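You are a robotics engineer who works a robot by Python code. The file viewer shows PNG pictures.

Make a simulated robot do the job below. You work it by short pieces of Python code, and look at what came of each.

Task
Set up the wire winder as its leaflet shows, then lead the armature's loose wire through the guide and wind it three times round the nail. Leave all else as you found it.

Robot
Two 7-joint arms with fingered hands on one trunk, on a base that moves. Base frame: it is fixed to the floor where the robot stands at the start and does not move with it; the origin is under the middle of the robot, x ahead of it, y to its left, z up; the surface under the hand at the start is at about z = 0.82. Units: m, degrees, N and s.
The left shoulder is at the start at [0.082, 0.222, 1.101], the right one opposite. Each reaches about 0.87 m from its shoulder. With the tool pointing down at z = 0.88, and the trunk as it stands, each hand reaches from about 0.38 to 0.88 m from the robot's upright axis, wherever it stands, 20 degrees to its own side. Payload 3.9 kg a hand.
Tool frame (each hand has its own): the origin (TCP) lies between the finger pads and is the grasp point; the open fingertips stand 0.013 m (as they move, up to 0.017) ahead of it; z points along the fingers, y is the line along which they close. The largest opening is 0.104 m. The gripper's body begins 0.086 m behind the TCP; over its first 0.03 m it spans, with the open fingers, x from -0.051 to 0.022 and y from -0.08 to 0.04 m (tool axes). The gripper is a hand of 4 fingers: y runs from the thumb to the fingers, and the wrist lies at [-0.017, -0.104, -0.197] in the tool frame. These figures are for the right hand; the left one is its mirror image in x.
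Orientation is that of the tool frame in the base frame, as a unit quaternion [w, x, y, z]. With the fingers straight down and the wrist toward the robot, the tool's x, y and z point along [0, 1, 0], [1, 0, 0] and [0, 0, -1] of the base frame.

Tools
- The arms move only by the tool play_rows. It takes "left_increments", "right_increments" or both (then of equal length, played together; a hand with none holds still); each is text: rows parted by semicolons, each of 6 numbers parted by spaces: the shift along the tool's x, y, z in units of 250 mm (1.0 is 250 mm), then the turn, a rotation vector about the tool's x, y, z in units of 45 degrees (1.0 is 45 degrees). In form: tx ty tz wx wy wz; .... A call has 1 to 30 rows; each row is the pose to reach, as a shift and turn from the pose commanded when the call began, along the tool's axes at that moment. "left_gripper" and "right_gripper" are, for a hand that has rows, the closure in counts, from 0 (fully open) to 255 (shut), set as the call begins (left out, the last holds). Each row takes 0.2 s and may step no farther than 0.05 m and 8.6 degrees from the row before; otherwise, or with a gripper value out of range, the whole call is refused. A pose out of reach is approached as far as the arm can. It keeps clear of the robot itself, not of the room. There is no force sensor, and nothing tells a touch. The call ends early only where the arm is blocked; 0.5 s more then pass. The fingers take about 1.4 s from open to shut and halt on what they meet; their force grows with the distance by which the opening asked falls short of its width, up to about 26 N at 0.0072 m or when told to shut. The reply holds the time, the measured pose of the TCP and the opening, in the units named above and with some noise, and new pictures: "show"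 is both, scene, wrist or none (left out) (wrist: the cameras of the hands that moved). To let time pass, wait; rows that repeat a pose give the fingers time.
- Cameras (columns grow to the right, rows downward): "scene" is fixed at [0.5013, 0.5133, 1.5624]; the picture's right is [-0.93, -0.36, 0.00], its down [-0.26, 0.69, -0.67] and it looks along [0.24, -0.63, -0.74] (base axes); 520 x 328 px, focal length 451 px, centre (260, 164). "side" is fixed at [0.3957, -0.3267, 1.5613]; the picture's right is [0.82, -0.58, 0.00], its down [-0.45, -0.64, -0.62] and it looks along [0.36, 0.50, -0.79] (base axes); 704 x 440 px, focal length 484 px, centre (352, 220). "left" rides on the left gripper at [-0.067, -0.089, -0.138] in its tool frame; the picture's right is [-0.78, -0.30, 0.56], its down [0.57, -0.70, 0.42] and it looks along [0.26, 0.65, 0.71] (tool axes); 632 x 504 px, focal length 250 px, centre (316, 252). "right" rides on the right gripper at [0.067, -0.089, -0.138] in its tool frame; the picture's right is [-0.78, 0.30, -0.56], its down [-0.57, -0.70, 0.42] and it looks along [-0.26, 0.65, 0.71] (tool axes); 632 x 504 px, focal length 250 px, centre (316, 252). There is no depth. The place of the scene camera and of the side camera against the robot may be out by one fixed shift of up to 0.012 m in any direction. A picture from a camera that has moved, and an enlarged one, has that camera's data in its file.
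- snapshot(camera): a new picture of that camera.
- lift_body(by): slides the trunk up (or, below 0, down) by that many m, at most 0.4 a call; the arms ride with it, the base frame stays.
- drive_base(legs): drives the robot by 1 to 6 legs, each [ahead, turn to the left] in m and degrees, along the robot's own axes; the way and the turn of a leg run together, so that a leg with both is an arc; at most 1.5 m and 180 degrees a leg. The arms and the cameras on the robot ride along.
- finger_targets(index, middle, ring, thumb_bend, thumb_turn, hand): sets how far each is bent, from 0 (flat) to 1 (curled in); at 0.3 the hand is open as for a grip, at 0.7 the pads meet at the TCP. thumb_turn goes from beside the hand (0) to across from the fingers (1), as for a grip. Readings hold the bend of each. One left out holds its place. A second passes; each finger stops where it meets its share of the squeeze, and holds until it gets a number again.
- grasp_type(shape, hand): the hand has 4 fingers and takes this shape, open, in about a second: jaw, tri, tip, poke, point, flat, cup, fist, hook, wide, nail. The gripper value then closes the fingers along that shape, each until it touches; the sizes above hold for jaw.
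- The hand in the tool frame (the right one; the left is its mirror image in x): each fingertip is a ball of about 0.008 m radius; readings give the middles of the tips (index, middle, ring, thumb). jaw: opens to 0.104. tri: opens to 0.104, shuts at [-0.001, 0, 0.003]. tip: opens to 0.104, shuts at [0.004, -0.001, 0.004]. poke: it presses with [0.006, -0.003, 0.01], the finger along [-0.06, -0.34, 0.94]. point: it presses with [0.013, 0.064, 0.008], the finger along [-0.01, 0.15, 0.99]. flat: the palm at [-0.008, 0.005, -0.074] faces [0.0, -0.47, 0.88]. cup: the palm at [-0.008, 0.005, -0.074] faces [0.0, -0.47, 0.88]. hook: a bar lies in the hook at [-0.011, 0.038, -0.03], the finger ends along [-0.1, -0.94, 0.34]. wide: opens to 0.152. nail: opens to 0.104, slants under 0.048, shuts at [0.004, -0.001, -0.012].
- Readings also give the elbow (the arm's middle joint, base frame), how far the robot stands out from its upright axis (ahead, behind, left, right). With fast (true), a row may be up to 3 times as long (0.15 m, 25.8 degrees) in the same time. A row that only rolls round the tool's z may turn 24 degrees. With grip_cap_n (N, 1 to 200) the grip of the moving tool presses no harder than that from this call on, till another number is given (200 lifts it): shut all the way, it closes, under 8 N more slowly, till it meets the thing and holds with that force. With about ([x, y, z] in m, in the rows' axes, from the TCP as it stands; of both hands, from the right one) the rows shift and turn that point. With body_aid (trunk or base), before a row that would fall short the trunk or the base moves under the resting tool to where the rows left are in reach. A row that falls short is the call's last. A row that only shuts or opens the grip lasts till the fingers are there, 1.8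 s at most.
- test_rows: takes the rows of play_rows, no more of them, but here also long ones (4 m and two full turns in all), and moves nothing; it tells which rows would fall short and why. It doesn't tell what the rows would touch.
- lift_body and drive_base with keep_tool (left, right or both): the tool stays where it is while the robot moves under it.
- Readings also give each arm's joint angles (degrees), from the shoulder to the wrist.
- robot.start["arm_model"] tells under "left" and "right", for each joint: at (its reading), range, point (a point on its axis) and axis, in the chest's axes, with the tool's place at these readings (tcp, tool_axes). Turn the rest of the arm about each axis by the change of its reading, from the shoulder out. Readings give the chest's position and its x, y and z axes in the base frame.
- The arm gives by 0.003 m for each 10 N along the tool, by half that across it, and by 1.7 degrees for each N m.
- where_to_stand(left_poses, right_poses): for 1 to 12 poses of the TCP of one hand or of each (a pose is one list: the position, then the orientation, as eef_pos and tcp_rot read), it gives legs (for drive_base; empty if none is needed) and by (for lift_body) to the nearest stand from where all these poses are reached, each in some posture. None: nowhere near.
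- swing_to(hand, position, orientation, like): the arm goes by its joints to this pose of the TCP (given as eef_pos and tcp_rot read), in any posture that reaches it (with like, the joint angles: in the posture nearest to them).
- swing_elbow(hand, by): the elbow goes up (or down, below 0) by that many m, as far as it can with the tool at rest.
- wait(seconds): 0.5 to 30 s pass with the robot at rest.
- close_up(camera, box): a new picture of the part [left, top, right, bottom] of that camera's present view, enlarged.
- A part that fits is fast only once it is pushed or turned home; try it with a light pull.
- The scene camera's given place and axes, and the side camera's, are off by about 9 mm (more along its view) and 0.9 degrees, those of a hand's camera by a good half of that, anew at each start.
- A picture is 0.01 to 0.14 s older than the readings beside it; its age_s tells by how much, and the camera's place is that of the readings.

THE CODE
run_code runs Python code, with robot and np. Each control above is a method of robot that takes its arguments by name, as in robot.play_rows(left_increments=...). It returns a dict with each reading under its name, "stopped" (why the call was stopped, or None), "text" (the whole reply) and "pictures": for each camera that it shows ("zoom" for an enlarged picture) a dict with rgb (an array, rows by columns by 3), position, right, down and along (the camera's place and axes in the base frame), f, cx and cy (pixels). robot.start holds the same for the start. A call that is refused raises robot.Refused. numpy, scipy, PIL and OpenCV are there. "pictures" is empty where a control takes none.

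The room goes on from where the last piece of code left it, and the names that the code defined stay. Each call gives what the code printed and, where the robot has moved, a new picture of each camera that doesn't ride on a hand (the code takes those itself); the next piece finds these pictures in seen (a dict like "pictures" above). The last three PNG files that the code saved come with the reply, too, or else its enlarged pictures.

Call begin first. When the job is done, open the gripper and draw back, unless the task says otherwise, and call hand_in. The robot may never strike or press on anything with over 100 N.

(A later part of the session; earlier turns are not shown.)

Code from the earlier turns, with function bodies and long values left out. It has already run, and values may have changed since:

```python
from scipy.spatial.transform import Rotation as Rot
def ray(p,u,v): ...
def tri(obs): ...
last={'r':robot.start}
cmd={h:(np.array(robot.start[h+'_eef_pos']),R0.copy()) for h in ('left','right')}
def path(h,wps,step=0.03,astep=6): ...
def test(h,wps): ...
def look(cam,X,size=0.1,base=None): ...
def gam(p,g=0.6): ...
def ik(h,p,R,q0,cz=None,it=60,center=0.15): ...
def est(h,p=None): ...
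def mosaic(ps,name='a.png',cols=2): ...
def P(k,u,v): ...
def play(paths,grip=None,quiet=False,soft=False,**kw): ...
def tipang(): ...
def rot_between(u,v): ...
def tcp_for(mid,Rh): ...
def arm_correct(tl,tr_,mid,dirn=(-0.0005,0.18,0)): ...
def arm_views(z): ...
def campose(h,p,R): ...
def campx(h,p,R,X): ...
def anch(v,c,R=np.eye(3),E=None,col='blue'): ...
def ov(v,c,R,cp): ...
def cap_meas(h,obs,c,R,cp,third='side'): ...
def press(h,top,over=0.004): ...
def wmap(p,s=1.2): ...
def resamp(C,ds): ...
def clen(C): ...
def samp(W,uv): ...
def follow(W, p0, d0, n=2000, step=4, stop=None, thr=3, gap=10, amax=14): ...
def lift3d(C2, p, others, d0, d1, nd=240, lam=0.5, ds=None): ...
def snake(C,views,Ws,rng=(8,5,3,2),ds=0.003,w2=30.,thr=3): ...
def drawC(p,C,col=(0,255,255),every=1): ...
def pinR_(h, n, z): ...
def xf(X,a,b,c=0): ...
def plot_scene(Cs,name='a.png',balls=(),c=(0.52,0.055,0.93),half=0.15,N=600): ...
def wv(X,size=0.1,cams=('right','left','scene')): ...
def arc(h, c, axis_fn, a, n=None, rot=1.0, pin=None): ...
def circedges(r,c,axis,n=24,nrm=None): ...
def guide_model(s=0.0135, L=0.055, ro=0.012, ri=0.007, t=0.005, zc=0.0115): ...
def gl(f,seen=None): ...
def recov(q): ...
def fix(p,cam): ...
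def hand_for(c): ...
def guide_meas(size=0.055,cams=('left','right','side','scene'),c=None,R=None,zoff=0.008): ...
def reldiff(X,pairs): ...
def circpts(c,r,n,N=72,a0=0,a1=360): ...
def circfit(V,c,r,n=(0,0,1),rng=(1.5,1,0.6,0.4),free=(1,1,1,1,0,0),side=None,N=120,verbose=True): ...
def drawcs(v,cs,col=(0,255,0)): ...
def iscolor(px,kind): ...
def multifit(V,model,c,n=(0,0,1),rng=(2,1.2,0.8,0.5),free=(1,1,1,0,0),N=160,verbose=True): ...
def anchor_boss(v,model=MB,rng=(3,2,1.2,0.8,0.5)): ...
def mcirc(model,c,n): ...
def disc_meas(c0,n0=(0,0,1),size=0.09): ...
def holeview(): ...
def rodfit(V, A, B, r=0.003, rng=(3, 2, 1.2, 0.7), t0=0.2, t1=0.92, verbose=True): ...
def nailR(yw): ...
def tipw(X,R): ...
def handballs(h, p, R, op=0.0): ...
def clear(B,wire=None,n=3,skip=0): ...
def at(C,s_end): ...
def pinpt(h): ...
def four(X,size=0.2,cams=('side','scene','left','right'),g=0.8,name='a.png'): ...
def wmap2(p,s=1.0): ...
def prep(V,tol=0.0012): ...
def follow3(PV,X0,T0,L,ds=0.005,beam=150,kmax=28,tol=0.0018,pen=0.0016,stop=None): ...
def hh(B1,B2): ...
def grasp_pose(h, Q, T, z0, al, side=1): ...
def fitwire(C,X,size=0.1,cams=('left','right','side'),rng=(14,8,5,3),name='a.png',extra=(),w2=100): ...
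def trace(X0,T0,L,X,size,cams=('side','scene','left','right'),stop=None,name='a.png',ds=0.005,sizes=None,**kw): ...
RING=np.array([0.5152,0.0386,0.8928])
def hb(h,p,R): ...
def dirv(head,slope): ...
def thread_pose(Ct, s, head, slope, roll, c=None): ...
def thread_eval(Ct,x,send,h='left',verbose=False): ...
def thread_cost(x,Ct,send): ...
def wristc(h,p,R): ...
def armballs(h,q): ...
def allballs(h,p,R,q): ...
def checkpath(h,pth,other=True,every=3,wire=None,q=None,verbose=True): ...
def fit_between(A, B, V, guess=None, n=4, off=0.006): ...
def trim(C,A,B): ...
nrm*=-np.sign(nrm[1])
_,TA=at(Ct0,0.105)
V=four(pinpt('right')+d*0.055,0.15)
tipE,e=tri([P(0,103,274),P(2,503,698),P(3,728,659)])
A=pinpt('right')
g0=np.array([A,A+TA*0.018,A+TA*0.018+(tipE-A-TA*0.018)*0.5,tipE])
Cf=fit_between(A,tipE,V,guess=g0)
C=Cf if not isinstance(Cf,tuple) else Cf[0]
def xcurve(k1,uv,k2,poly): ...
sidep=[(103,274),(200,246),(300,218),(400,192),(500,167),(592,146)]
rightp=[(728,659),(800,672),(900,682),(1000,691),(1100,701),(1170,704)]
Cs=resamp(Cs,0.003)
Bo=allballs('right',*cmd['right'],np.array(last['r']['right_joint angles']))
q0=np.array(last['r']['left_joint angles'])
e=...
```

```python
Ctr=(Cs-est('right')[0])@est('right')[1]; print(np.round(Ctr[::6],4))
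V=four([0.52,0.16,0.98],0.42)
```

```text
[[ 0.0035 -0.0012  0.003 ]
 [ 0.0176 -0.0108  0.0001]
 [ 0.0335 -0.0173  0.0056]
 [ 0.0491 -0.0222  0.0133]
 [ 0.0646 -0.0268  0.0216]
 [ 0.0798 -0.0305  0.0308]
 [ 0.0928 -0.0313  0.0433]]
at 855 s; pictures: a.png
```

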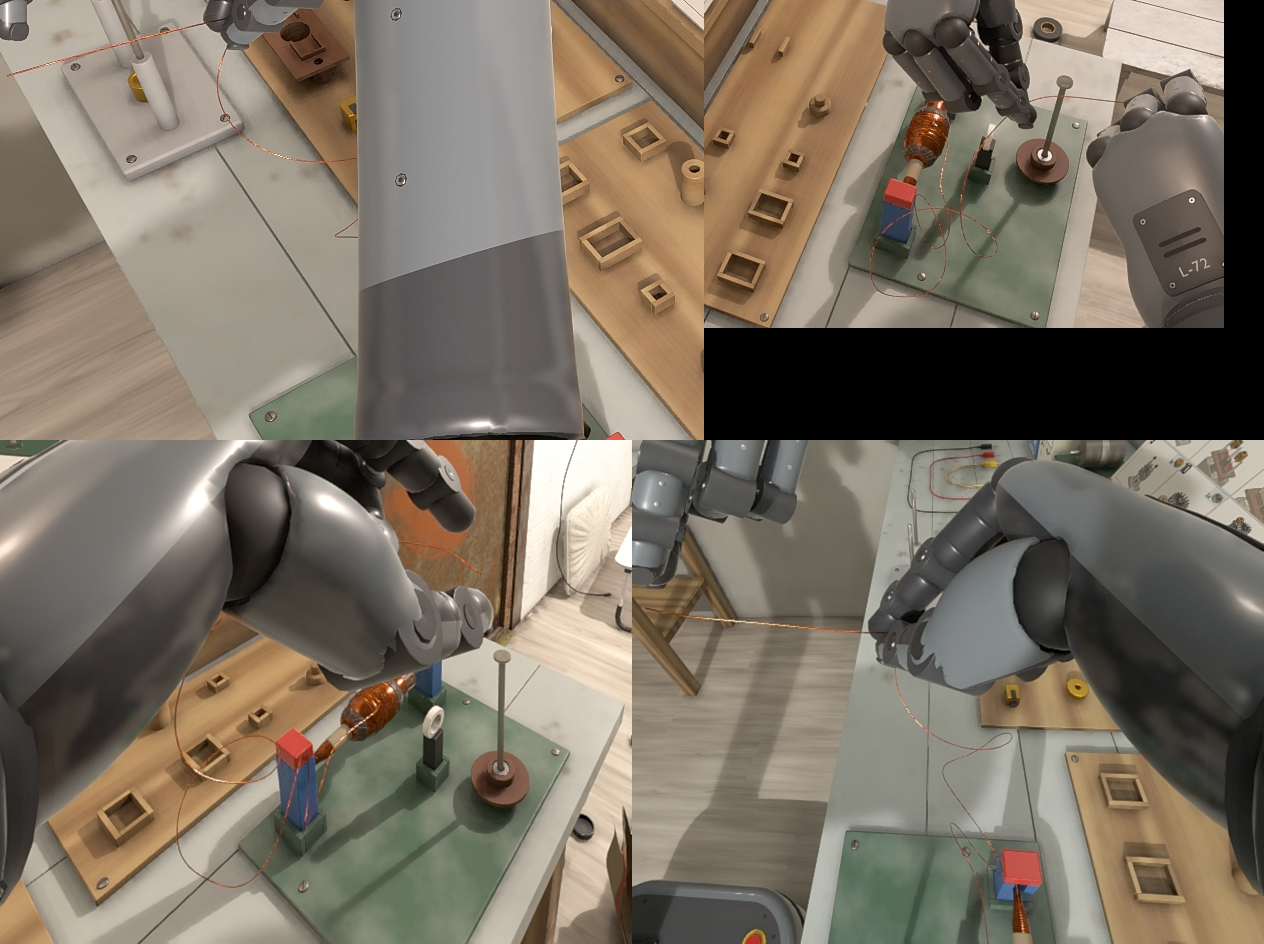

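```python
Cw,qq=trace(A,-TA,0.80,[0.53,0.16,0.96],0.33,stop=np.array([0.565,0.055,0.905]))
print(clen(Cw),np.round(Cw[::8],3),np.round(qq[::8],1))
plot_scene([Cw,Cs],'b.png',c=(0.52,0.12,0.98),half=0.19,N=420)
```

```text
0.8000000000000008 [[0.493 0.184 1.131]
 [0.514 0.21  1.11 ]
 [0.516 0.237 1.081]
 [0.493 0.246 1.052]
 [0.486 0.219 1.027]
 [0.51  0.197 1.005]
 [0.546 0.195 0.99 ]
 [0.571 0.214 0.967]
 [0.575 0.23  0.931]
 [0.551 0.232 0.905]
 [0.52  0.211 0.915]
 [0.527 0.181 0.936]
 [0.552 0.151 0.934]
 [0.564 0.146 0.9  ]
 [0.579 0.146 0.864]
 [0.59  0.151 0.826]
 [0.594 0.159 0.788]
 [0.592 0.153 0.749]
 [0.599 0.13  0.718]
 [0.587 0.134 0.681]
 [0.56  0.136 0.696]] [ 0.2  2.   2.   2.3  3.1  2.7  2.5  2.5  2.6  1.7  3.1  2.7  2.7  2.1  1.8  2.7 -0.  -0.2  0.4 -0.2]
at 855 s; pictures: a.png, b.png
```

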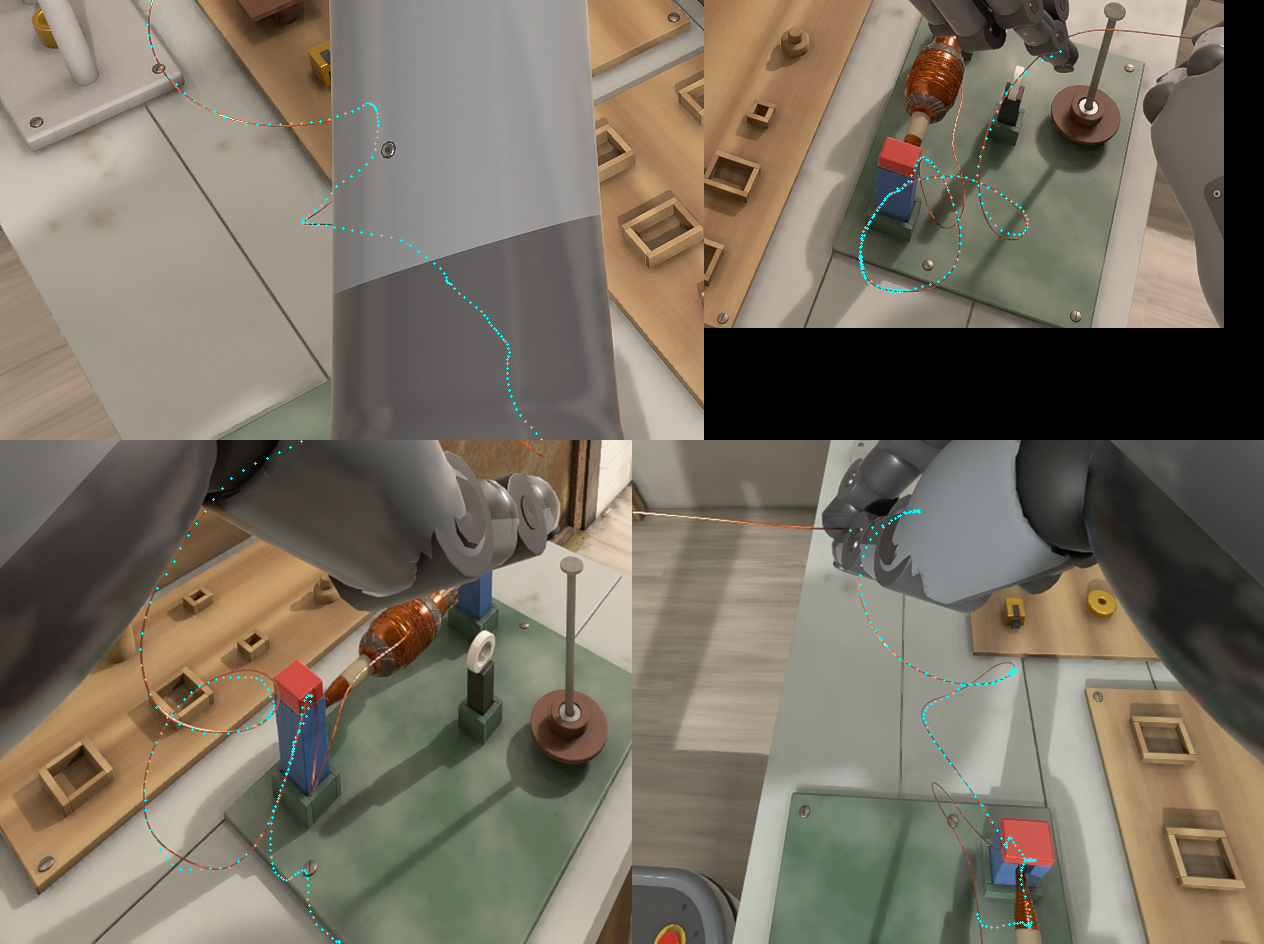

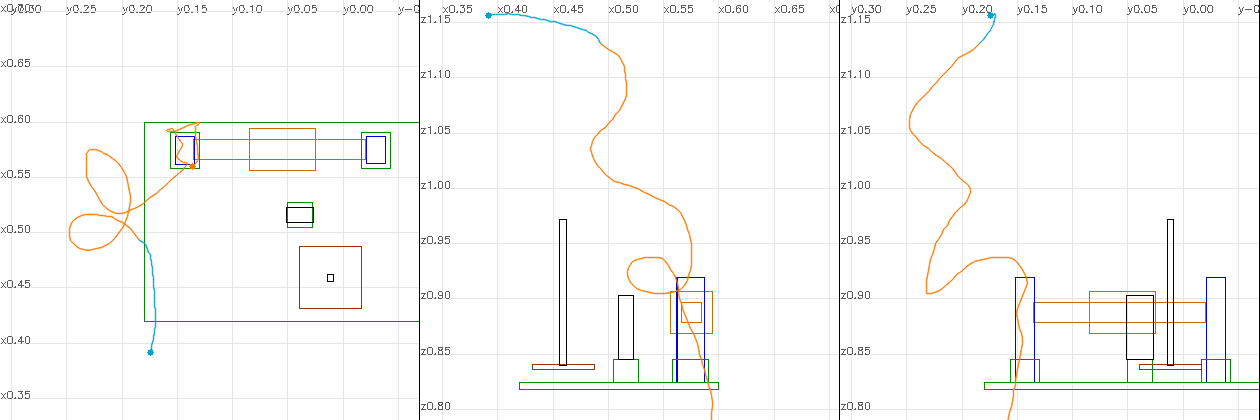

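```python
qR=np.array(last['r']['right_joint angles'])
def tev(Ct,s,head,slope,roll,h='right',q=None,c=None):
    p,R=thread_pose(Ct,s,head,slope,roll,c); cl=clear(hb(h,p,R),None,1)[0]
    W=p+resamp(Ct,0.002)@R.T; W=W[np.abs(W[:,0]-0.515)>0.012]; cw=clear(np.c_[W,np.full(len(W),0.0005)],None,1)[0]
    q,e,m=ik(h,p,R,qR if q is None else q,it=40)
    return p,R,cl,cw,q,e,m
for s,head,slope in [(-0.007,185,25),(-0.007,185,30),(0.02,180,20),(0.04,175,20),(0.06,165,22),(0.06,165,28),(0.08,165,20),(0.085,160,18)]:
  for roll in (-20,0,20):
    p,R,cl,cw,q,e,m=tev(Ctr,s,head,slope,roll)
    print(s,head,slope,roll,np.round(p,3),np.round(R[:,2],2),'yaw',round(np.degrees(np.arctan2(R[1,1],R[0,1]))),cl,cw,np.round(q).astype(int),round(e,3),round(m))
```

```text
-0.007 185 25 -20 [0.619 0.086 0.914] [-0.4  0.2 -0.9] yaw 101 ('arm', 17.9) ('arm', 4.6) [ 91   1 -19   6  92 -99 -72] 0.022 4
-0.007 185 25 0 [0.625 0.075 0.904] [-0.36 -0.03 -0.93] yaw 92 ('arm', 15.9) ('arm', 2.0) [ 81   8 -36  36  92 -94 -45] 0.012 21
-0.007 185 25 20 [0.629 0.061 0.897] [-0.36 -0.27 -0.9 ] yaw 83 ('arm', 18.8) ('arm', 0.6) [ 89   4 -51  26  91 -93 -36] 0.014 22
-0.007 185 30 -20 [0.617 0.086 0.923] [-0.32  0.21 -0.92] yaw 102 ('arm', 21.6) ('ring', 9.6) [ 88   3 -21  14  93 -97 -71] 0.007 12
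-0.007 185 30 0 [0.624 0.075 0.913] [-0.28 -0.02 -0.96] yaw 92 ('arm', 18.6) ('arm', 7.2) [ 88  12 -57  34 112 -86 -49] 0.0 29
-0.007 185 30 20 [0.628 0.061 0.907] [-0.28 -0.26 -0.92] yaw 82 ('arm', 20.6) ('arm', 5.7) [ 92  12 -68  38 108 -84 -33] 0.0 31
0.02 180 20 -20 [0.602 0.065 0.905] [-0.32  0.27 -0.91] yaw 89 ('arm', -2.2) ('arm', -0.5) [ 73  26 -50  58 119 -77 -47] 0.0 38
0.02 180 20 0 [0.605 0.058 0.898] [-0.3   0.   -0.95] yaw 82 ('arm', -4.2) ('arm', -0.5) [ 80  27 -62  62 113 -74 -31] 0.0 41
0.02 180 20 20 [0.607 0.047 0.893] [-0.32 -0.27 -0.91] yaw 75 ('arm', -3.0) ('arm', -0.5) [ 89  23 -73  58 107 -79 -17] 0.0 36
0.04 175 20 -20 [0.586 0.045 0.907] [-0.13  0.31 -0.94] yaw 75 ('arm', -10.5) ('arm', -0.5) [ 66  45 -56  91 111 -52 -27] 0.0 53
0.04 175 20 0 [0.587 0.04  0.904] [-0.14  0.01 -0.99] yaw 69 ('arm', -10.5) ('arm', -0.5) [ 80  44 -70  92 101 -56  -7] 0.0 52
0.04 175 20 20 [0.587 0.035 0.902] [-0.19 -0.29 -0.94] yaw 61 ('arm', -10.5) ('arm', -0.5) [ 91  37 -80  86  96 -67   7] 0.0 48
0.06 165 22 -20 [0.567 0.035 0.904] [-0.    0.32 -0.95] yaw 65 ('arm', -10.5) ('arm', -0.5) [ 69  56 -67 109  95 -34  -4] 0.0 35
0.06 165 22 0 [0.567 0.032 0.902] [-0.06  0.02 -1.  ] yaw 58 ('arm', -9.5) ('arm', -0.5) [ 83  52 -79 107  85 -47  17] 0.0 37
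0.06 165 22 20 [0.567 0.027 0.9  ] [-0.16 -0.28 -0.95] yaw 49 ('arm', -9.5) ('arm', -0.5) [ 94  42 -86  98  88 -63  26] 0.0 46
0.06 165 28 -20 [0.565 0.036 0.91 ] [ 0.09  0.29 -0.95] yaw 67 ('arm', -8.6) ('arm', 3.5) [ 70  58 -70 113  85 -30   2] 0.0 31
0.06 165 28 0 [0.566 0.032 0.907] [ 0.04 -0.01 -1.  ] yaw 58 ('arm', -9.3) ('arm', 1.1) [ 84  54 -81 111  76 -45  23] 0.0 33
0.06 165 28 20 [0.566 0.028 0.906] [-0.07 -0.3  -0.95] yaw 48 ('arm', -9.5) ('arm', 0.4) [ 96  44 -88 103  81 -62  32] 0.0 41
0.08 165 20 -20 [0.548 0.037 0.899] [ 0.06  0.32 -0.95] yaw 61 ('arm', 0.8) ('stem', 7.9) [ 70  61 -75 117  75 -26  17] 0.0 27
0.08 165 20 0 [0.548 0.034 0.897] [-0.01  0.   -1.  ] yaw 55 ('arm', 0.0) ('stem', 7.7) [ 84  54 -83 114  73 -45  31] 0.0 30
0.08 165 20 20 [0.548 0.031 0.896] [-0.11 -0.3  -0.95] yaw 47 ('arm', -5.3) ('stem', 7.7) [ 96  43 -89 105  82 -62  35] 0.0 39
0.085 160 18 -20 [0.544 0.035 0.896] [ 0.07  0.32 -0.95] yaw 54 ('arm', 5.6) ('stem', 8.5) [ 70  62 -79 120  60 -25  35] 0.0 24
0.085 160 18 0 [0.544 0.033 0.894] [-0.02  0.01 -1.  ] yaw 49 ('arm', 2.1) ('stem', 8.4) [ 86  55 -85 116  69 -45  41] 0.0 28
0.085 160 18 20 [0.543 0.03  0.893] [-0.15 -0.29 -0.95] yaw 41 ('arm', -3.9) ('stem', 8.4) [ 97  43 -90 106  82 -63  41] 0.0 38
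at 855 s; pictures: none, as the robot has not moved
```

```python
from scipy.optimize import minimize
def topt(Ct,s,x0,hw=0.0,h='right',head0=165):
    def J(x):
        p,R=thread_pose(Ct,s,x[0],x[1],x[2]); c=clear(hb(h,p,R),None,1)[0][1]
        W=p+Ct@R.T; W=W[np.abs(W[:,0]-0.515)>0.012]; cw=clear(np.c_[W,np.full(len(W),0.0005)],None,1)[0][1]
        th=np.arccos(abs(np.cos(np.radians(x[0]))*np.cos(np.radians(x[1])))); opn=(16*np.cos(th)-6*np.sin(th))/2
        return 3*np.exp(-c/2.5)+0.7*np.exp(-cw/3)+np.exp(-(opn-3)/1.2)+1e-4*(x[2]+10)**2+hw*(x[0]-head0)**2
    o=minimize(J,x0,method='Nelder-Mead',options=dict(xatol=0.3,fatol=1e-3,initial_simplex=np.array(x0)+np.vstack([np.zeros(3),np.eye(3)*6]))); return o.x
x=[180,30,-10]; TP=[]
for s in (-0.007,0.005,0.015,0.025,0.035,0.045,0.055):
    x=topt(Ctr,s,x,hw=1e-4 if s<0.02 else 4e-4); p,R,cl,cw,q,e,m=tev(Ctr,s,*x); TP.append((s,x,p,R,q))
    th=np.arccos(abs(np.cos(np.radians(x[0]))*np.cos(np.radians(x[1])))); 
    print(s,np.round(x),np.round(p,3),np.round(R[:,2],2),cl,cw,round((16*np.cos(th)-6*np.sin(th))/2,1),np.round(q).astype(int),round(e,3),round(m),'tip',np.round(p+R@Ctr[-1],3))
```

```text
-0.007 [175.  30. -18.] [0.624 0.066 0.921] [-0.28  0.24 -0.93] ('arm', 24.9) ('arm', 8.6) 5.4 [ 78  21 -49  47 118 -81 -52] 0.0 34 tip [0.521 0.038 0.896]
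0.005 [177.  32. -22.] [0.61  0.073 0.922] [-0.26  0.27 -0.93] ('arm', 14.8) ('arm', 8.7) 5.2 [ 76  23 -48  52 119 -80 -56] 0.0 35 tip [0.511 0.039 0.89 ]
0.015 [172.  33. -25.] [0.603 0.065 0.923] [-0.18  0.33 -0.93] ('arm', 11.6) ('ring', 9.8) 5.0 [ 70  31 -48  69 118 -71 -51] 0.0 44 tip [0.503 0.041 0.884]
0.025 [172.  32. -28.] [0.594 0.05  0.928] [-0.01  0.4  -0.92] ('arm', 10.3) ('stem', 5.4) 5.0 [ 63  43 -50  90 113 -53 -42] 0.0 51 tip [0.497 0.045 0.877]
0.035 [173.  36. -32.] [0.582 0.045 0.931] [ 0.12  0.45 -0.88] ('arm', 9.2) ('stem', 5.5) 4.6 [ 59  50 -51 101 110 -42 -41] 0.0 43 tip [0.491 0.049 0.87 ]
0.045 [174.  40. -39.] [0.57  0.047 0.931] [ 0.15  0.54 -0.83] ('arm', 8.0) ('stem', 5.2) 4.2 [ 53  48 -45 102 114 -43 -53] 0.0 42 tip [0.485 0.05  0.862]
0.055 [178.  43. -42.] [0.56  0.05  0.928] [ 0.16  0.59 -0.79] ('arm', 7.5) ('stem', 4.7) 3.8 [ 49  46 -41 102 117 -46 -62] 0.0 42 tip [0.479 0.049 0.854]
at 855 s; pictures: none, as the robot has not moved
```

```python
def catch_search(Cwd,sq,Bo,h='left',q0=None,op=0.008,n=6,als=(-30,-15,0,15,30,45),azs=range(-90,91,15)):
    Q,T=at(Cwd,sq); res=[]
    for side in (1,-1):
      for al in als:
        for az in azs:
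            z0=Rot.from_rotvec(T*np.radians(az)).apply([0,0,-1.])
            p,R=grasp_pose(h,Q,T,z0,al,side); B=handballs(h,p,R,op); c=clear(B,None,1)[0]; o=hh(B,Bo)*1e3
            if c[1]<0 or o<3: continue
            q,e,m=ik(h,p,R,q0,it=40)
            if e>0.002: continue
            Aa=armballs(h,q); ca=[x for x in clear(Aa,None,3) if x[0]!='trunk'][0]; oa=hh(Aa,Bo)*1e3
            res.append((min(c[1],o/2,ca[1]/3,m/2),side,al,az,c,round(o),round(oa),ca,np.round(R[:,2],2),np.round(q).astype(int),round(m),p,R))
    res.sort(key=lambda r:-r[0])
    for r in res[:n]: print(round(r[0],1),*r[1:11])
    return res
s,x,p,R,q=TP[5]; Bo=allballs('right',p,R,q); Cwd=p+Ctr@R.T; print(at(Cwd,0.012))
res=catch_search(Cwd,0.012,Bo,q0=np.array([20,70,-15,125,50,-40,20.]),n=14)
```

```text
(array([0.4917, 0.0448, 0.8709]), array([-0.5879,  0.3997, -0.7033]))
6.2 -1 -15 0 ('stem', 6.2) 73 111 ('head', 44.9) [ 0.71 -0.49 -0.5 ] [ -5  -1 -45 126 -39 -90 135] 18
4.5 1 15 15 ('stem', 4.5) 27 79 ('tray2', 24.6) [ 0.25 -0.47 -0.85] [ 30  60 -32 120 111 -49 -67] 24
3.8 1 0 15 ('stem', 3.8) 42 106 ('tray2', 25.7) [ 0.42 -0.6  -0.69] [ 55  78 -85 118  13  28  20] 26
3.4 -1 -15 15 ('stem', 3.4) 73 118 ('head', 50.4) [ 0.55 -0.68 -0.48] [ -2   5 -38 133 -15 -92 131] 11
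2.9 -1 15 30 ('stem', 2.9) 23 45 ('head', 32.2) [ 0.06 -0.63 -0.78] [  41   45  -45  130   54 -104  151] 11
2.8 1 -15 0 ('nail', 2.8) 62 135 ('table', 21.0) [ 0.71 -0.49 -0.5 ] [ 19  72 -53 129  21   9 -14] 15
1.9 -1 0 30 ('stem', 1.9) 59 79 ('head', 46.4) [ 0.22 -0.76 -0.62] [  19   28  -32  134   29 -104  140] 10
1.8 -1 0 15 ('stem', 4.7) 63 84 ('head', 30.3) [ 0.42 -0.6  -0.69] [  10    1  -35  128  -13 -111  124] 4
1.8 -1 0 0 ('nail', 1.8) 67 77 ('head', 24.3) [ 0.58 -0.4  -0.71] [   4  -10  -41  120  -40 -106  124] 9
1.0 1 30 15 ('ring', 1.0) 5 51 ('postL', 30.3) [ 0.07 -0.32 -0.95] [ 42  58 -38 114 110 -60 -55] 30
0.8 -1 -30 0 ('plate', 0.8) 72 141 ('head', 69.6) [ 0.8  -0.54 -0.26] [-17   1 -45 127 -45 -66 144] 17
0.6 -1 -15 30 ('stem', 0.6) 75 110 ('head', 64.9) [ 0.37 -0.83 -0.41] [  3  17 -29 137  15 -91 133] 7
0.5 -1 -30 -15 ('nail', 0.5) 72 122 ('table', 71.4) [ 0.91 -0.35 -0.24] [-17  -3 -48 117 -67 -67 156] 16
0.4 -1 15 45 ('stem', 0.4) 24 42 ('head', 53.5) [-0.14 -0.73 -0.67] [ 40  50 -39 126  68 -94 137] 18
at 855 s; pictures: none, as the robot has not moved
```

```python
s,x,pS,RS,qS=TP[0]
pth=path('right',[(np.array([0.55,0.15,1.12]),Rot.from_rotvec(0.5*Rot.from_matrix(RS@cmd['right'][1].T).as_rotvec()).as_matrix()@cmd['right'][1]),(pS+[-0.01,0.02,0.13],RS)],step=0.015,astep=4)
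checkpath('right',pth); print(len(pth))
print(test('right',[pth[len(pth)//2],pth[-1]]))
```

```text
right margin 30 other arm 70 [('A_board', 62.0), ('board', 119.0), ('postL', 130.1), ('arm', 134.3)] q [89, 23, -45, 48, 120, -85, -41]
13
every row is in reach
right fingertips at the last pose, as now bent (base frame): [[0.605, 0.092, 1.05], [0.639, 0.074, 1.098], [0.66, 0.072, 1.1], [0.614, 0.086, 1.046]]
{'stopped': None, 'text': 'every row is in reach\nright fingertips at the last pose, as now bent (base frame): [[0.605, 0.092, 1.05], [0.639, 0.074, 1.098], [0.66, 0.072, 1.1], [0.614, 0.086, 1.046]]', 'every row is in reach': '', 'right fingertips at the last pose, as now bent (base frame)': [[0.605, 0.092, 1.05], [0.639, 0.074, 1.098], [0.66, 0.072, 1.1], [0.614, 0.086, 1.046]], 'pictures': {}}
at 855 s; pictures: scene, side
```

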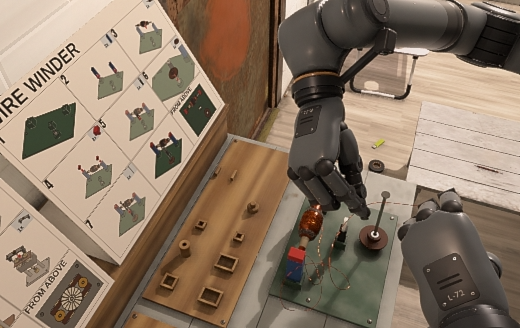

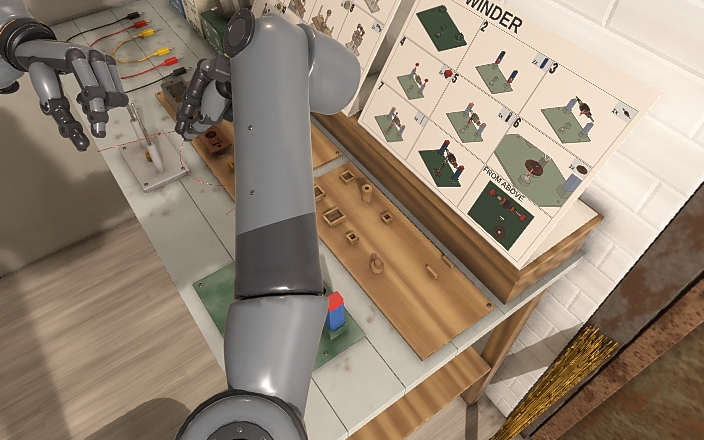

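```python
play({'right':pth})
def stick(): p,R=est('right'); return p+Ctr@R.T
V=[gam(look(k,[0.56,0.10,0.98],0.30),0.8) for k in ('side','scene','left','right')]
mosaic([drawC(v,stick()) for v in V],'a.png',2)
```

```text
right pos [0.6121 0.0901 1.0492] err mm [-2.4  4.3 -2.1] aerr 0.54 w 0.0 t 857.9 stop None
at 858 s; pictures: scene, side, a.png
```

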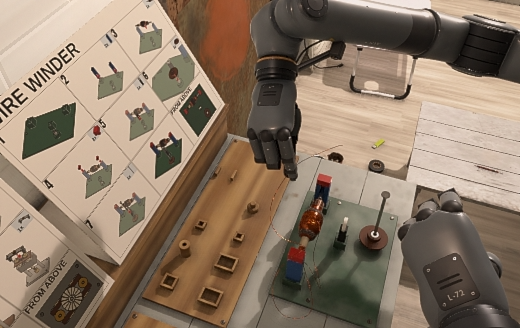

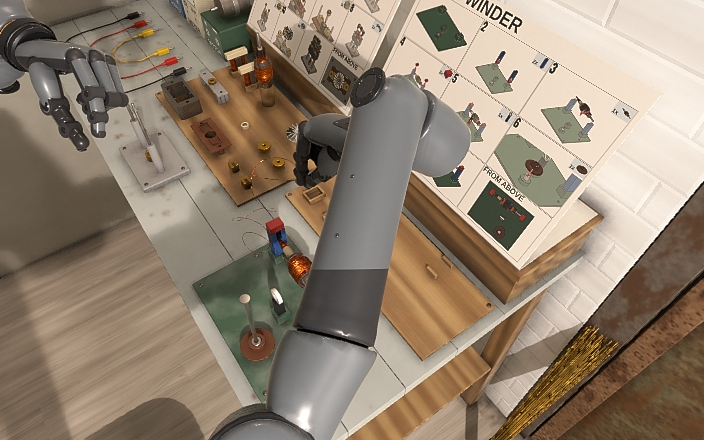

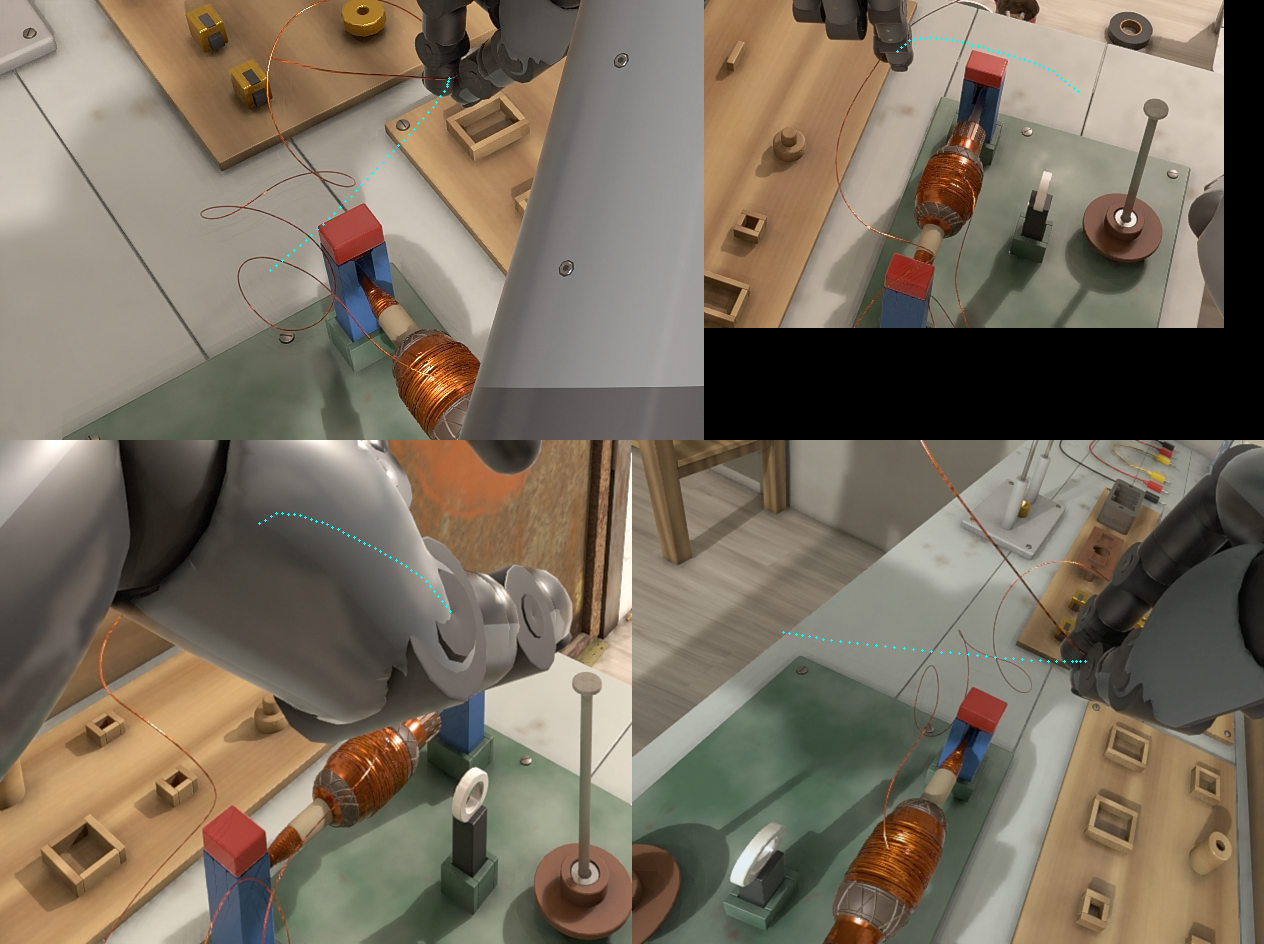

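```python
A=pinpt('right'); print(A)
V=four(A+[-0.03,0.02,0.0],0.26)
```

```text
[0.6081 0.089  1.0481]
at 858 s; pictures: a.png
```

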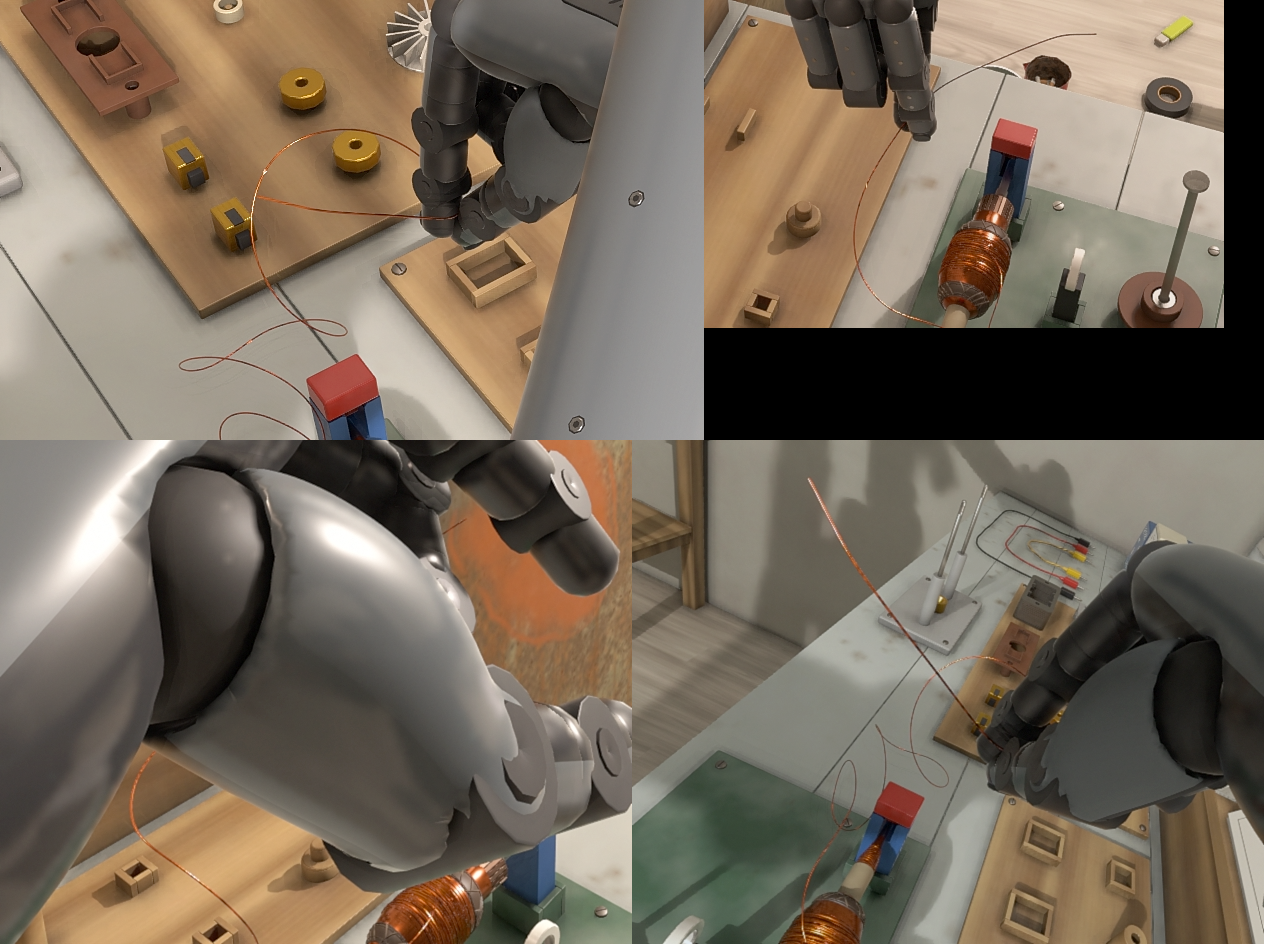

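```python
tipE,e=tri([P(0,258,198),P(1,1096,34),P(2,465,520),P(3,808,478)]); print(tipE,e,np.linalg.norm(tipE-A))
PV=prep(V)
C1,q1=follow3(PV,tipE,A-tipE+[0,0,0.03],0.115,stop=A); C1=C1[::-1]; print(np.round(C1[::3],4))
p,R=est('right'); print('tool',np.round(((C1-p)@R)[::3],4))
Tb=C1[0]-C1[2]
C2,q2=trace(A,Tb,0.76,[0.57,0.15,0.95],0.33,stop=np.array([0.565,0.055,0.905]),name=None)
print(np.round(C2[::6],3),np.round(q2[::6],1))
mosaic([drawC(drawC(gam(v,0.8),C2),C1) for v in last['V']],'a.png',2)
plot_scene([C2,C1],'b.png',c=(0.55,0.12,0.98),half=0.19,N=420)
```

```text
[0.5311 0.07   1.1226] [0.0008, 0.0014, 0.0011, 0.0008] 0.10879814215891234
[[0.6083 0.0868 1.0514]
 [0.6017 0.0788 1.0622]
 [0.5917 0.0739 1.0722]
 [0.581  0.0713 1.0824]
 [0.5695 0.0692 1.0918]
 [0.5586 0.0669 1.1018]
 [0.5466 0.0667 1.1107]
 [0.5355 0.0701 1.1201]]
tool [[ 0.0044 -0.0025 -0.0007]
 [ 0.0143 -0.0072 -0.0108]
 [ 0.0271 -0.009  -0.0185]
 [ 0.0403 -0.0087 -0.0255]
 [ 0.0539 -0.0079 -0.0316]
 [ 0.0673 -0.0073 -0.0383]
 [ 0.0813 -0.0049 -0.0432]
 [ 0.0941  0.001  -0.048 ]]
[[0.608 0.089 1.048]
 [0.607 0.112 1.03 ]
 [0.611 0.133 1.009]
 [0.611 0.154 0.989]
 [0.586 0.166 0.991]
 [0.56  0.177 0.999]
 [0.559 0.198 0.981]
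 [0.566 0.216 0.958]
 [0.571 0.237 0.937]
 [0.583 0.253 0.915]
 [0.59  0.272 0.893]
 [0.593 0.292 0.871]
 [0.599 0.312 0.85 ]
 [0.605 0.333 0.83 ]
 [0.607 0.36  0.817]
 [0.597 0.377 0.835]
 [0.598 0.371 0.862]
 [0.598 0.347 0.88 ]
 [0.594 0.32  0.892]
 [0.588 0.299 0.911]
 [0.579 0.29  0.939]
 [0.574 0.271 0.959]
 [0.568 0.244 0.97 ]
 [0.56  0.217 0.979]
 [0.556 0.188 0.983]
 [0.559 0.161 0.976]] [1.5 2.2 1.9 2.2 2.  1.9 2.5 1.9 1.8 2.7 2.2 2.2 2.1 2.1 1.5 2.  2.1 2.1 2.1 1.1 1.4 1.7 1.8 2.2 2.3 2.7]
at 858 s; pictures: a.png, b.png
```

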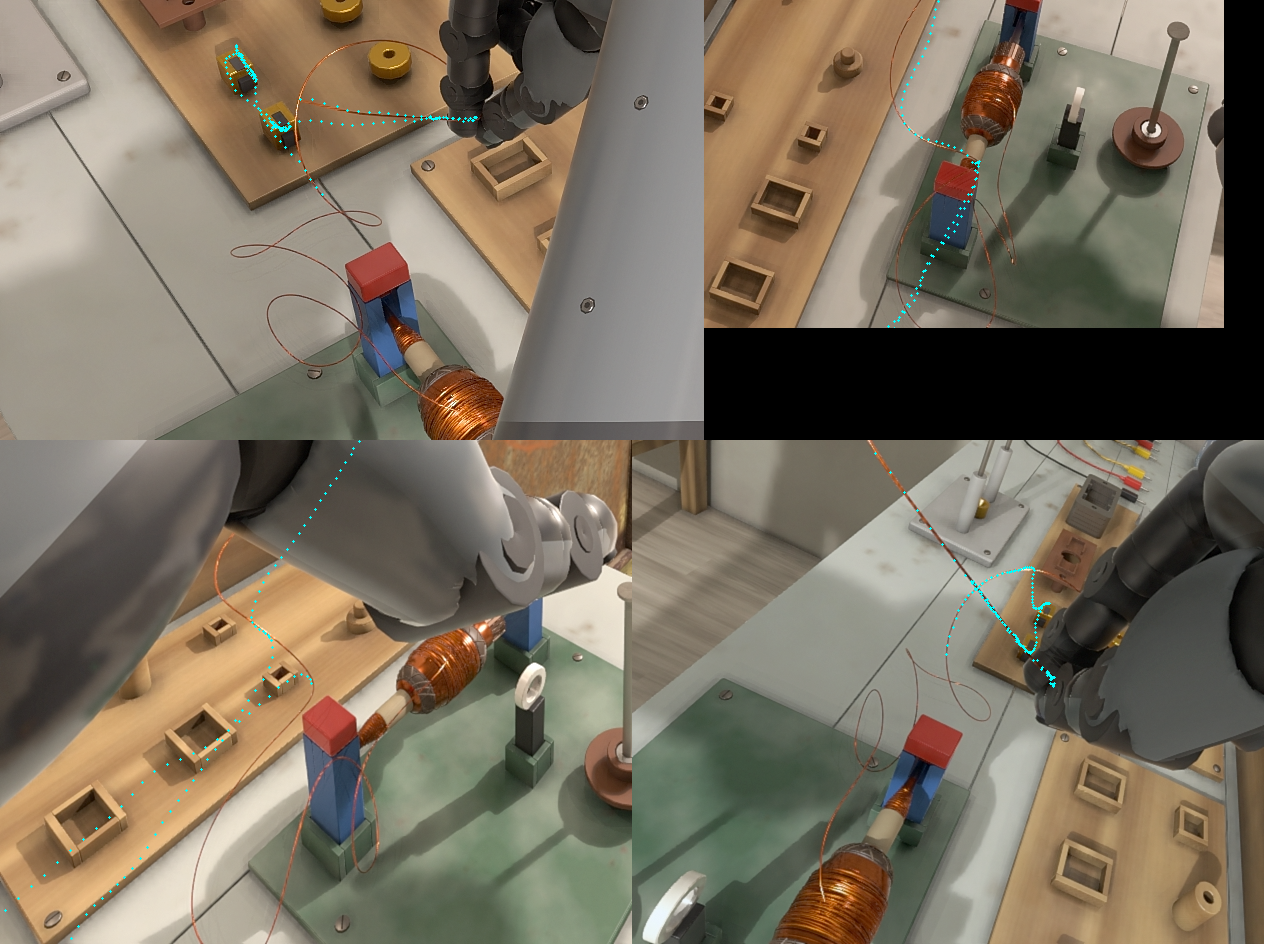

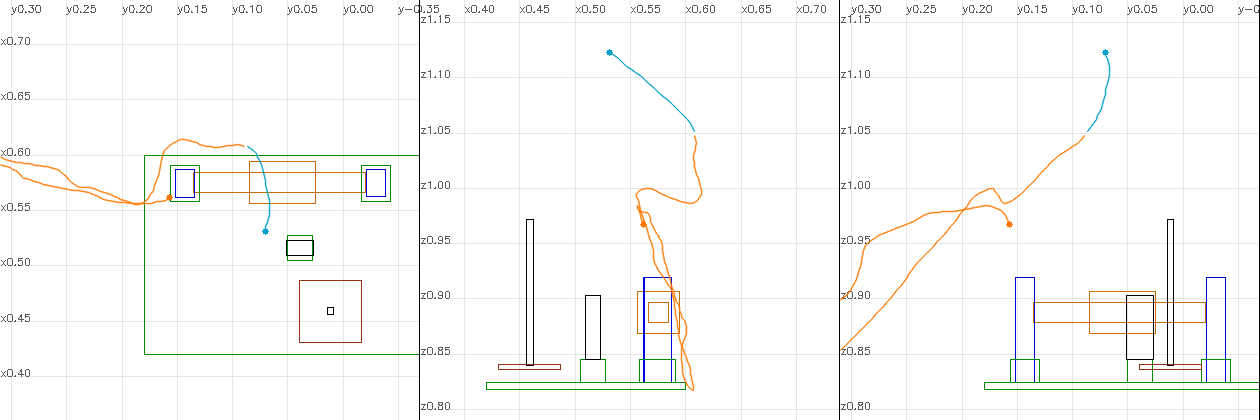

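```python
qR=np.array(last['r']['right_joint angles']); qLg=np.array([40,70,-35,120,90,-50,-30.])
def two(x,sL=0.045,ins=(-0.007,0.010,0.026),verbose=False,iks_=False):
    head,slope,aL,zL,aR,zR=x; T=dirv(head,slope); out=[]
    up=np.array([0,0,1.])-T*T[2]; up/=np.linalg.norm(up)
    for s in ins:
        tip=RING+T*s; QL=tip-T*sL; QR=tip-T*0.108-up*0.008
        TR=T*np.cos(0.55)+up*np.sin(0.55)
        pL,RL=grasp_pose('left',QL,T,Rot.from_rotvec(T*np.radians(zL)).apply([0,0,-1.]),aL,1)
        pR,RR=grasp_pose('right',QR,TR,Rot.from_rotvec(TR*np.radians(zR)).apply([0,0,-1.]),aR,1)
        BL=hb('left',pL,RL); BR=hb('right',pR,RR); cL=clear(BL,None,1)[0]; cR=clear(BR,None,1)[0]; o=hh(BL,BR)*1e3
        out.append((cL,cR,o,pL,RL,pR,RR))
        if verbose:
            q1,e1,m1=ik('left',pL,RL,qLg,it=50); q2,e2,m2=ik('right',pR,RR,qR,it=50)
            print(s,cL,cR,round(o),np.round(RL[:,2],2),np.round(RR[:,2],2),np.round(q1).astype(int),round(e1,3),round(m1),np.round(q2).astype(int),round(e2,3),round(m2),clear(armballs('left',q1),None,2),round(hh(np.vstack([armballs('left',q1),BL]),np.vstack([armballs('right',q2),BR]))*1e3))
    return out
def J2(x):
    J=0
    for cL,cR,o,*_ in two(x): J+=2*np.exp(-cL[1]/2.5)+2*np.exp(-cR[1]/4)+np.exp(-(o-10)/6)
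    th=np.arccos(abs(np.cos(np.radians(x[0]))*np.cos(np.radians(x[1])))); opn=(16*np.cos(th)-6*np.sin(th))/2
    return J+3*np.exp(-(opn-3)/1.2)+1e-4*((x[2]-10)**2+(x[3]-25)**2+(x[4]-10)**2+(x[5]+25)**2)
x0=np.array([175,30,5,30,0,-30.])
two(x0,verbose=True)
o=minimize(J2,x0,method='Nelder-Mead',options=dict(xatol=0.5,fatol=2e-3,maxfev=400,initial_simplex=x0+np.vstack([np.zeros(6),np.eye(6)*6]))); x2=o.x; print(np.round(x2),o.fun); _=two(x2,verbose=True)
```

```text
-0.007 ('arm', 1.6) ('postR', 35.2) 21 [ 0.31 -0.53 -0.79] [ 0.02  0.5  -0.87] [ 31  58 -32 119  95 -32 -35] 0.0 25 [ 68  57 -65 104  95 -26   8] 0.0 40 [('tray2', 27.4), ('postL', 40.9)] 21
0.01 ('arm', 4.5) ('arm', 22.7) 21 [ 0.31 -0.53 -0.79] [ 0.02  0.5  -0.87] [ 28  59 -32 122  94 -31 -35] 0.0 22 [ 68  59 -67 107  91 -24  13] 0.0 37 [('tray2', 30.8), ('postL', 43.6)] 21
0.026 ('ring', 0.8) ('arm', 9.2) 21 [ 0.31 -0.53 -0.79] [ 0.02  0.5  -0.87] [ 26  61 -31 125  93 -29 -34] 0.0 19 [ 68  60 -69 111  86 -21  17] 0.0 33 [('tray2', 35.8), ('postL', 47.9)] 21
[169.  34.   2.  31.   5. -27.] 2.761877284862279
-0.007 ('arm', 4.8) ('postR', 36.6) 25 [ 0.34 -0.59 -0.73] [ 0.02  0.46 -0.89] [ 29  54 -27 117 106 -36 -52] 0.0 27 [ 71  60 -68 107  88 -26  19] 0.0 37 [('tray2', 12.6), ('postL', 32.7)] 25
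0.01 ('arm', 6.2) ('postR', 26.8) 25 [ 0.34 -0.59 -0.73] [ 0.02  0.46 -0.89] [ 26  56 -27 119 106 -35 -53] 0.0 25 [ 71  61 -70 110  83 -24  24] 0.0 34 [('tray2', 14.9), ('postL', 35.6)] 25
0.026 ('ring', 1.0) ('arm', 14.4) 25 [ 0.34 -0.59 -0.73] [ 0.02  0.46 -0.89] [ 23  57 -27 121 107 -33 -54] 0.0 23 [ 70  62 -72 113  78 -23  29] 0.0 31 [('tray2', 19.3), ('postL', 40.2)] 25
at 858 s; pictures: none, as the robot has not moved
```

```python
cfg=two(x2); _,_,_,pL0,RL0,pR0,RR0=cfg[0]; print(pL0,pR0)
pth=path('right',[(pR0+[0.0,0.02,0.055],RR0)],step=0.012,astep=4); checkpath('right',pth)
play({'right':pth})
A=pinpt('right'); V=four(A+[-0.04,0.04,-0.02],0.30)
```

```text
[0.5601 0.0325 0.9253] [0.617  0.0174 0.9519]
right margin 35 other arm 214 [('A_board', 71.9), ('arm', 90.7), ('postR', 91.9), ('postL', 117.5)] q [75, 58, -64, 106, 89, -32, 23]
right pos [0.6146 0.0417 1.0058] err mm [-2.4  4.3 -1.1] aerr 0.29 w 0.0 t 860.8 stop None
at 861 s; pictures: scene, side, a.png
```

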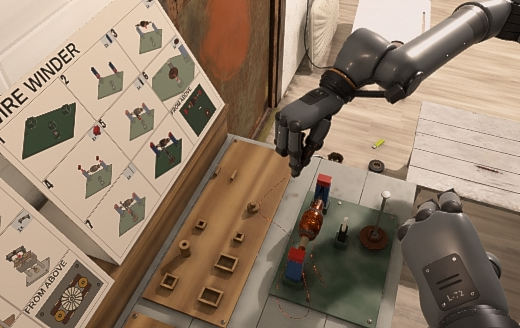

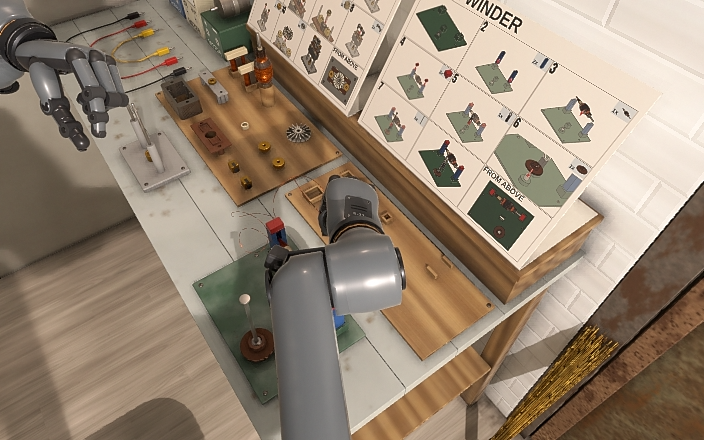

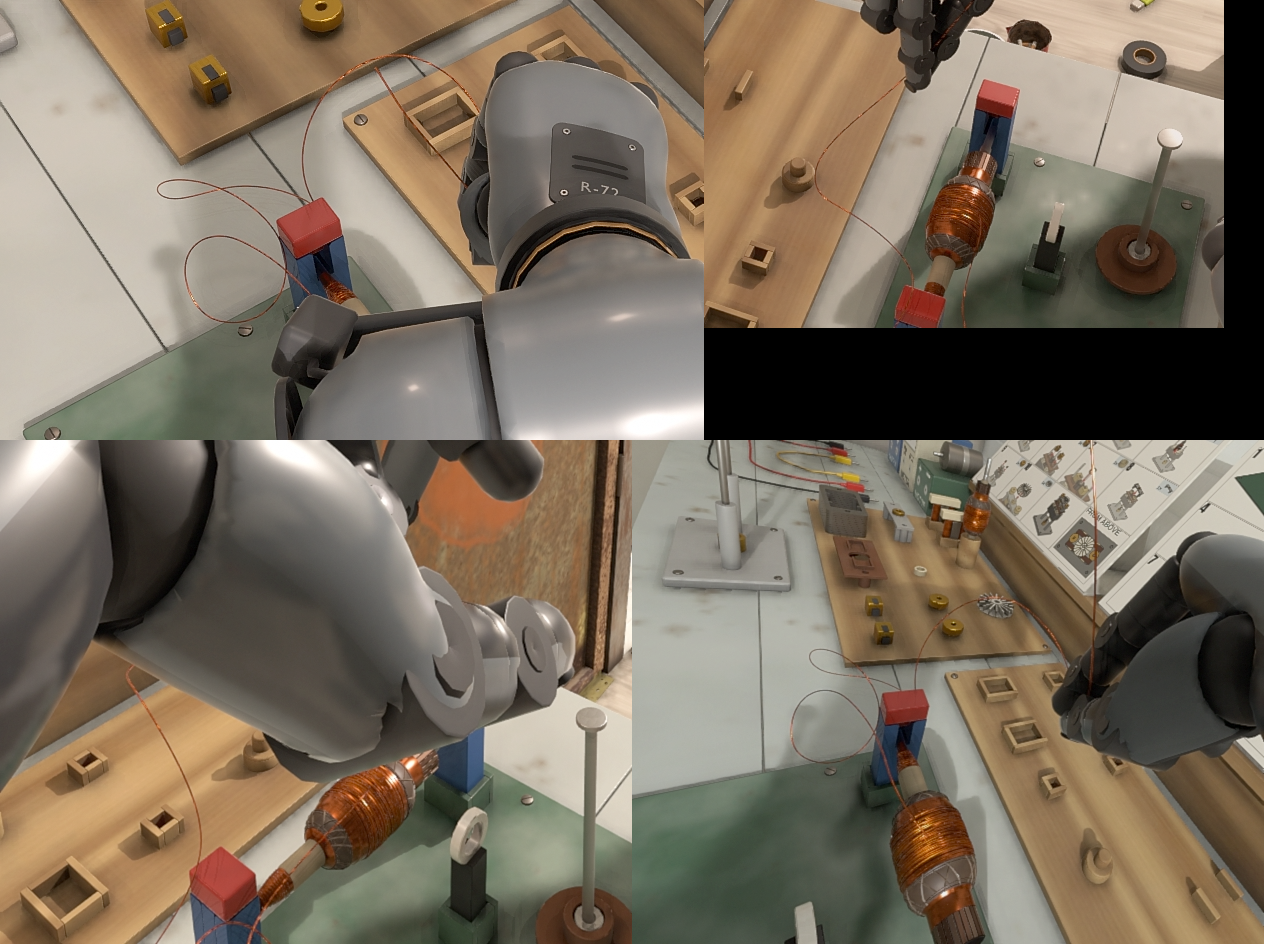

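```python
V=four(A+[-0.01,0.01,0.04],0.24); print(A)
```

```text
[0.6117 0.044  1.0038]
at 861 s; pictures: a.png
```

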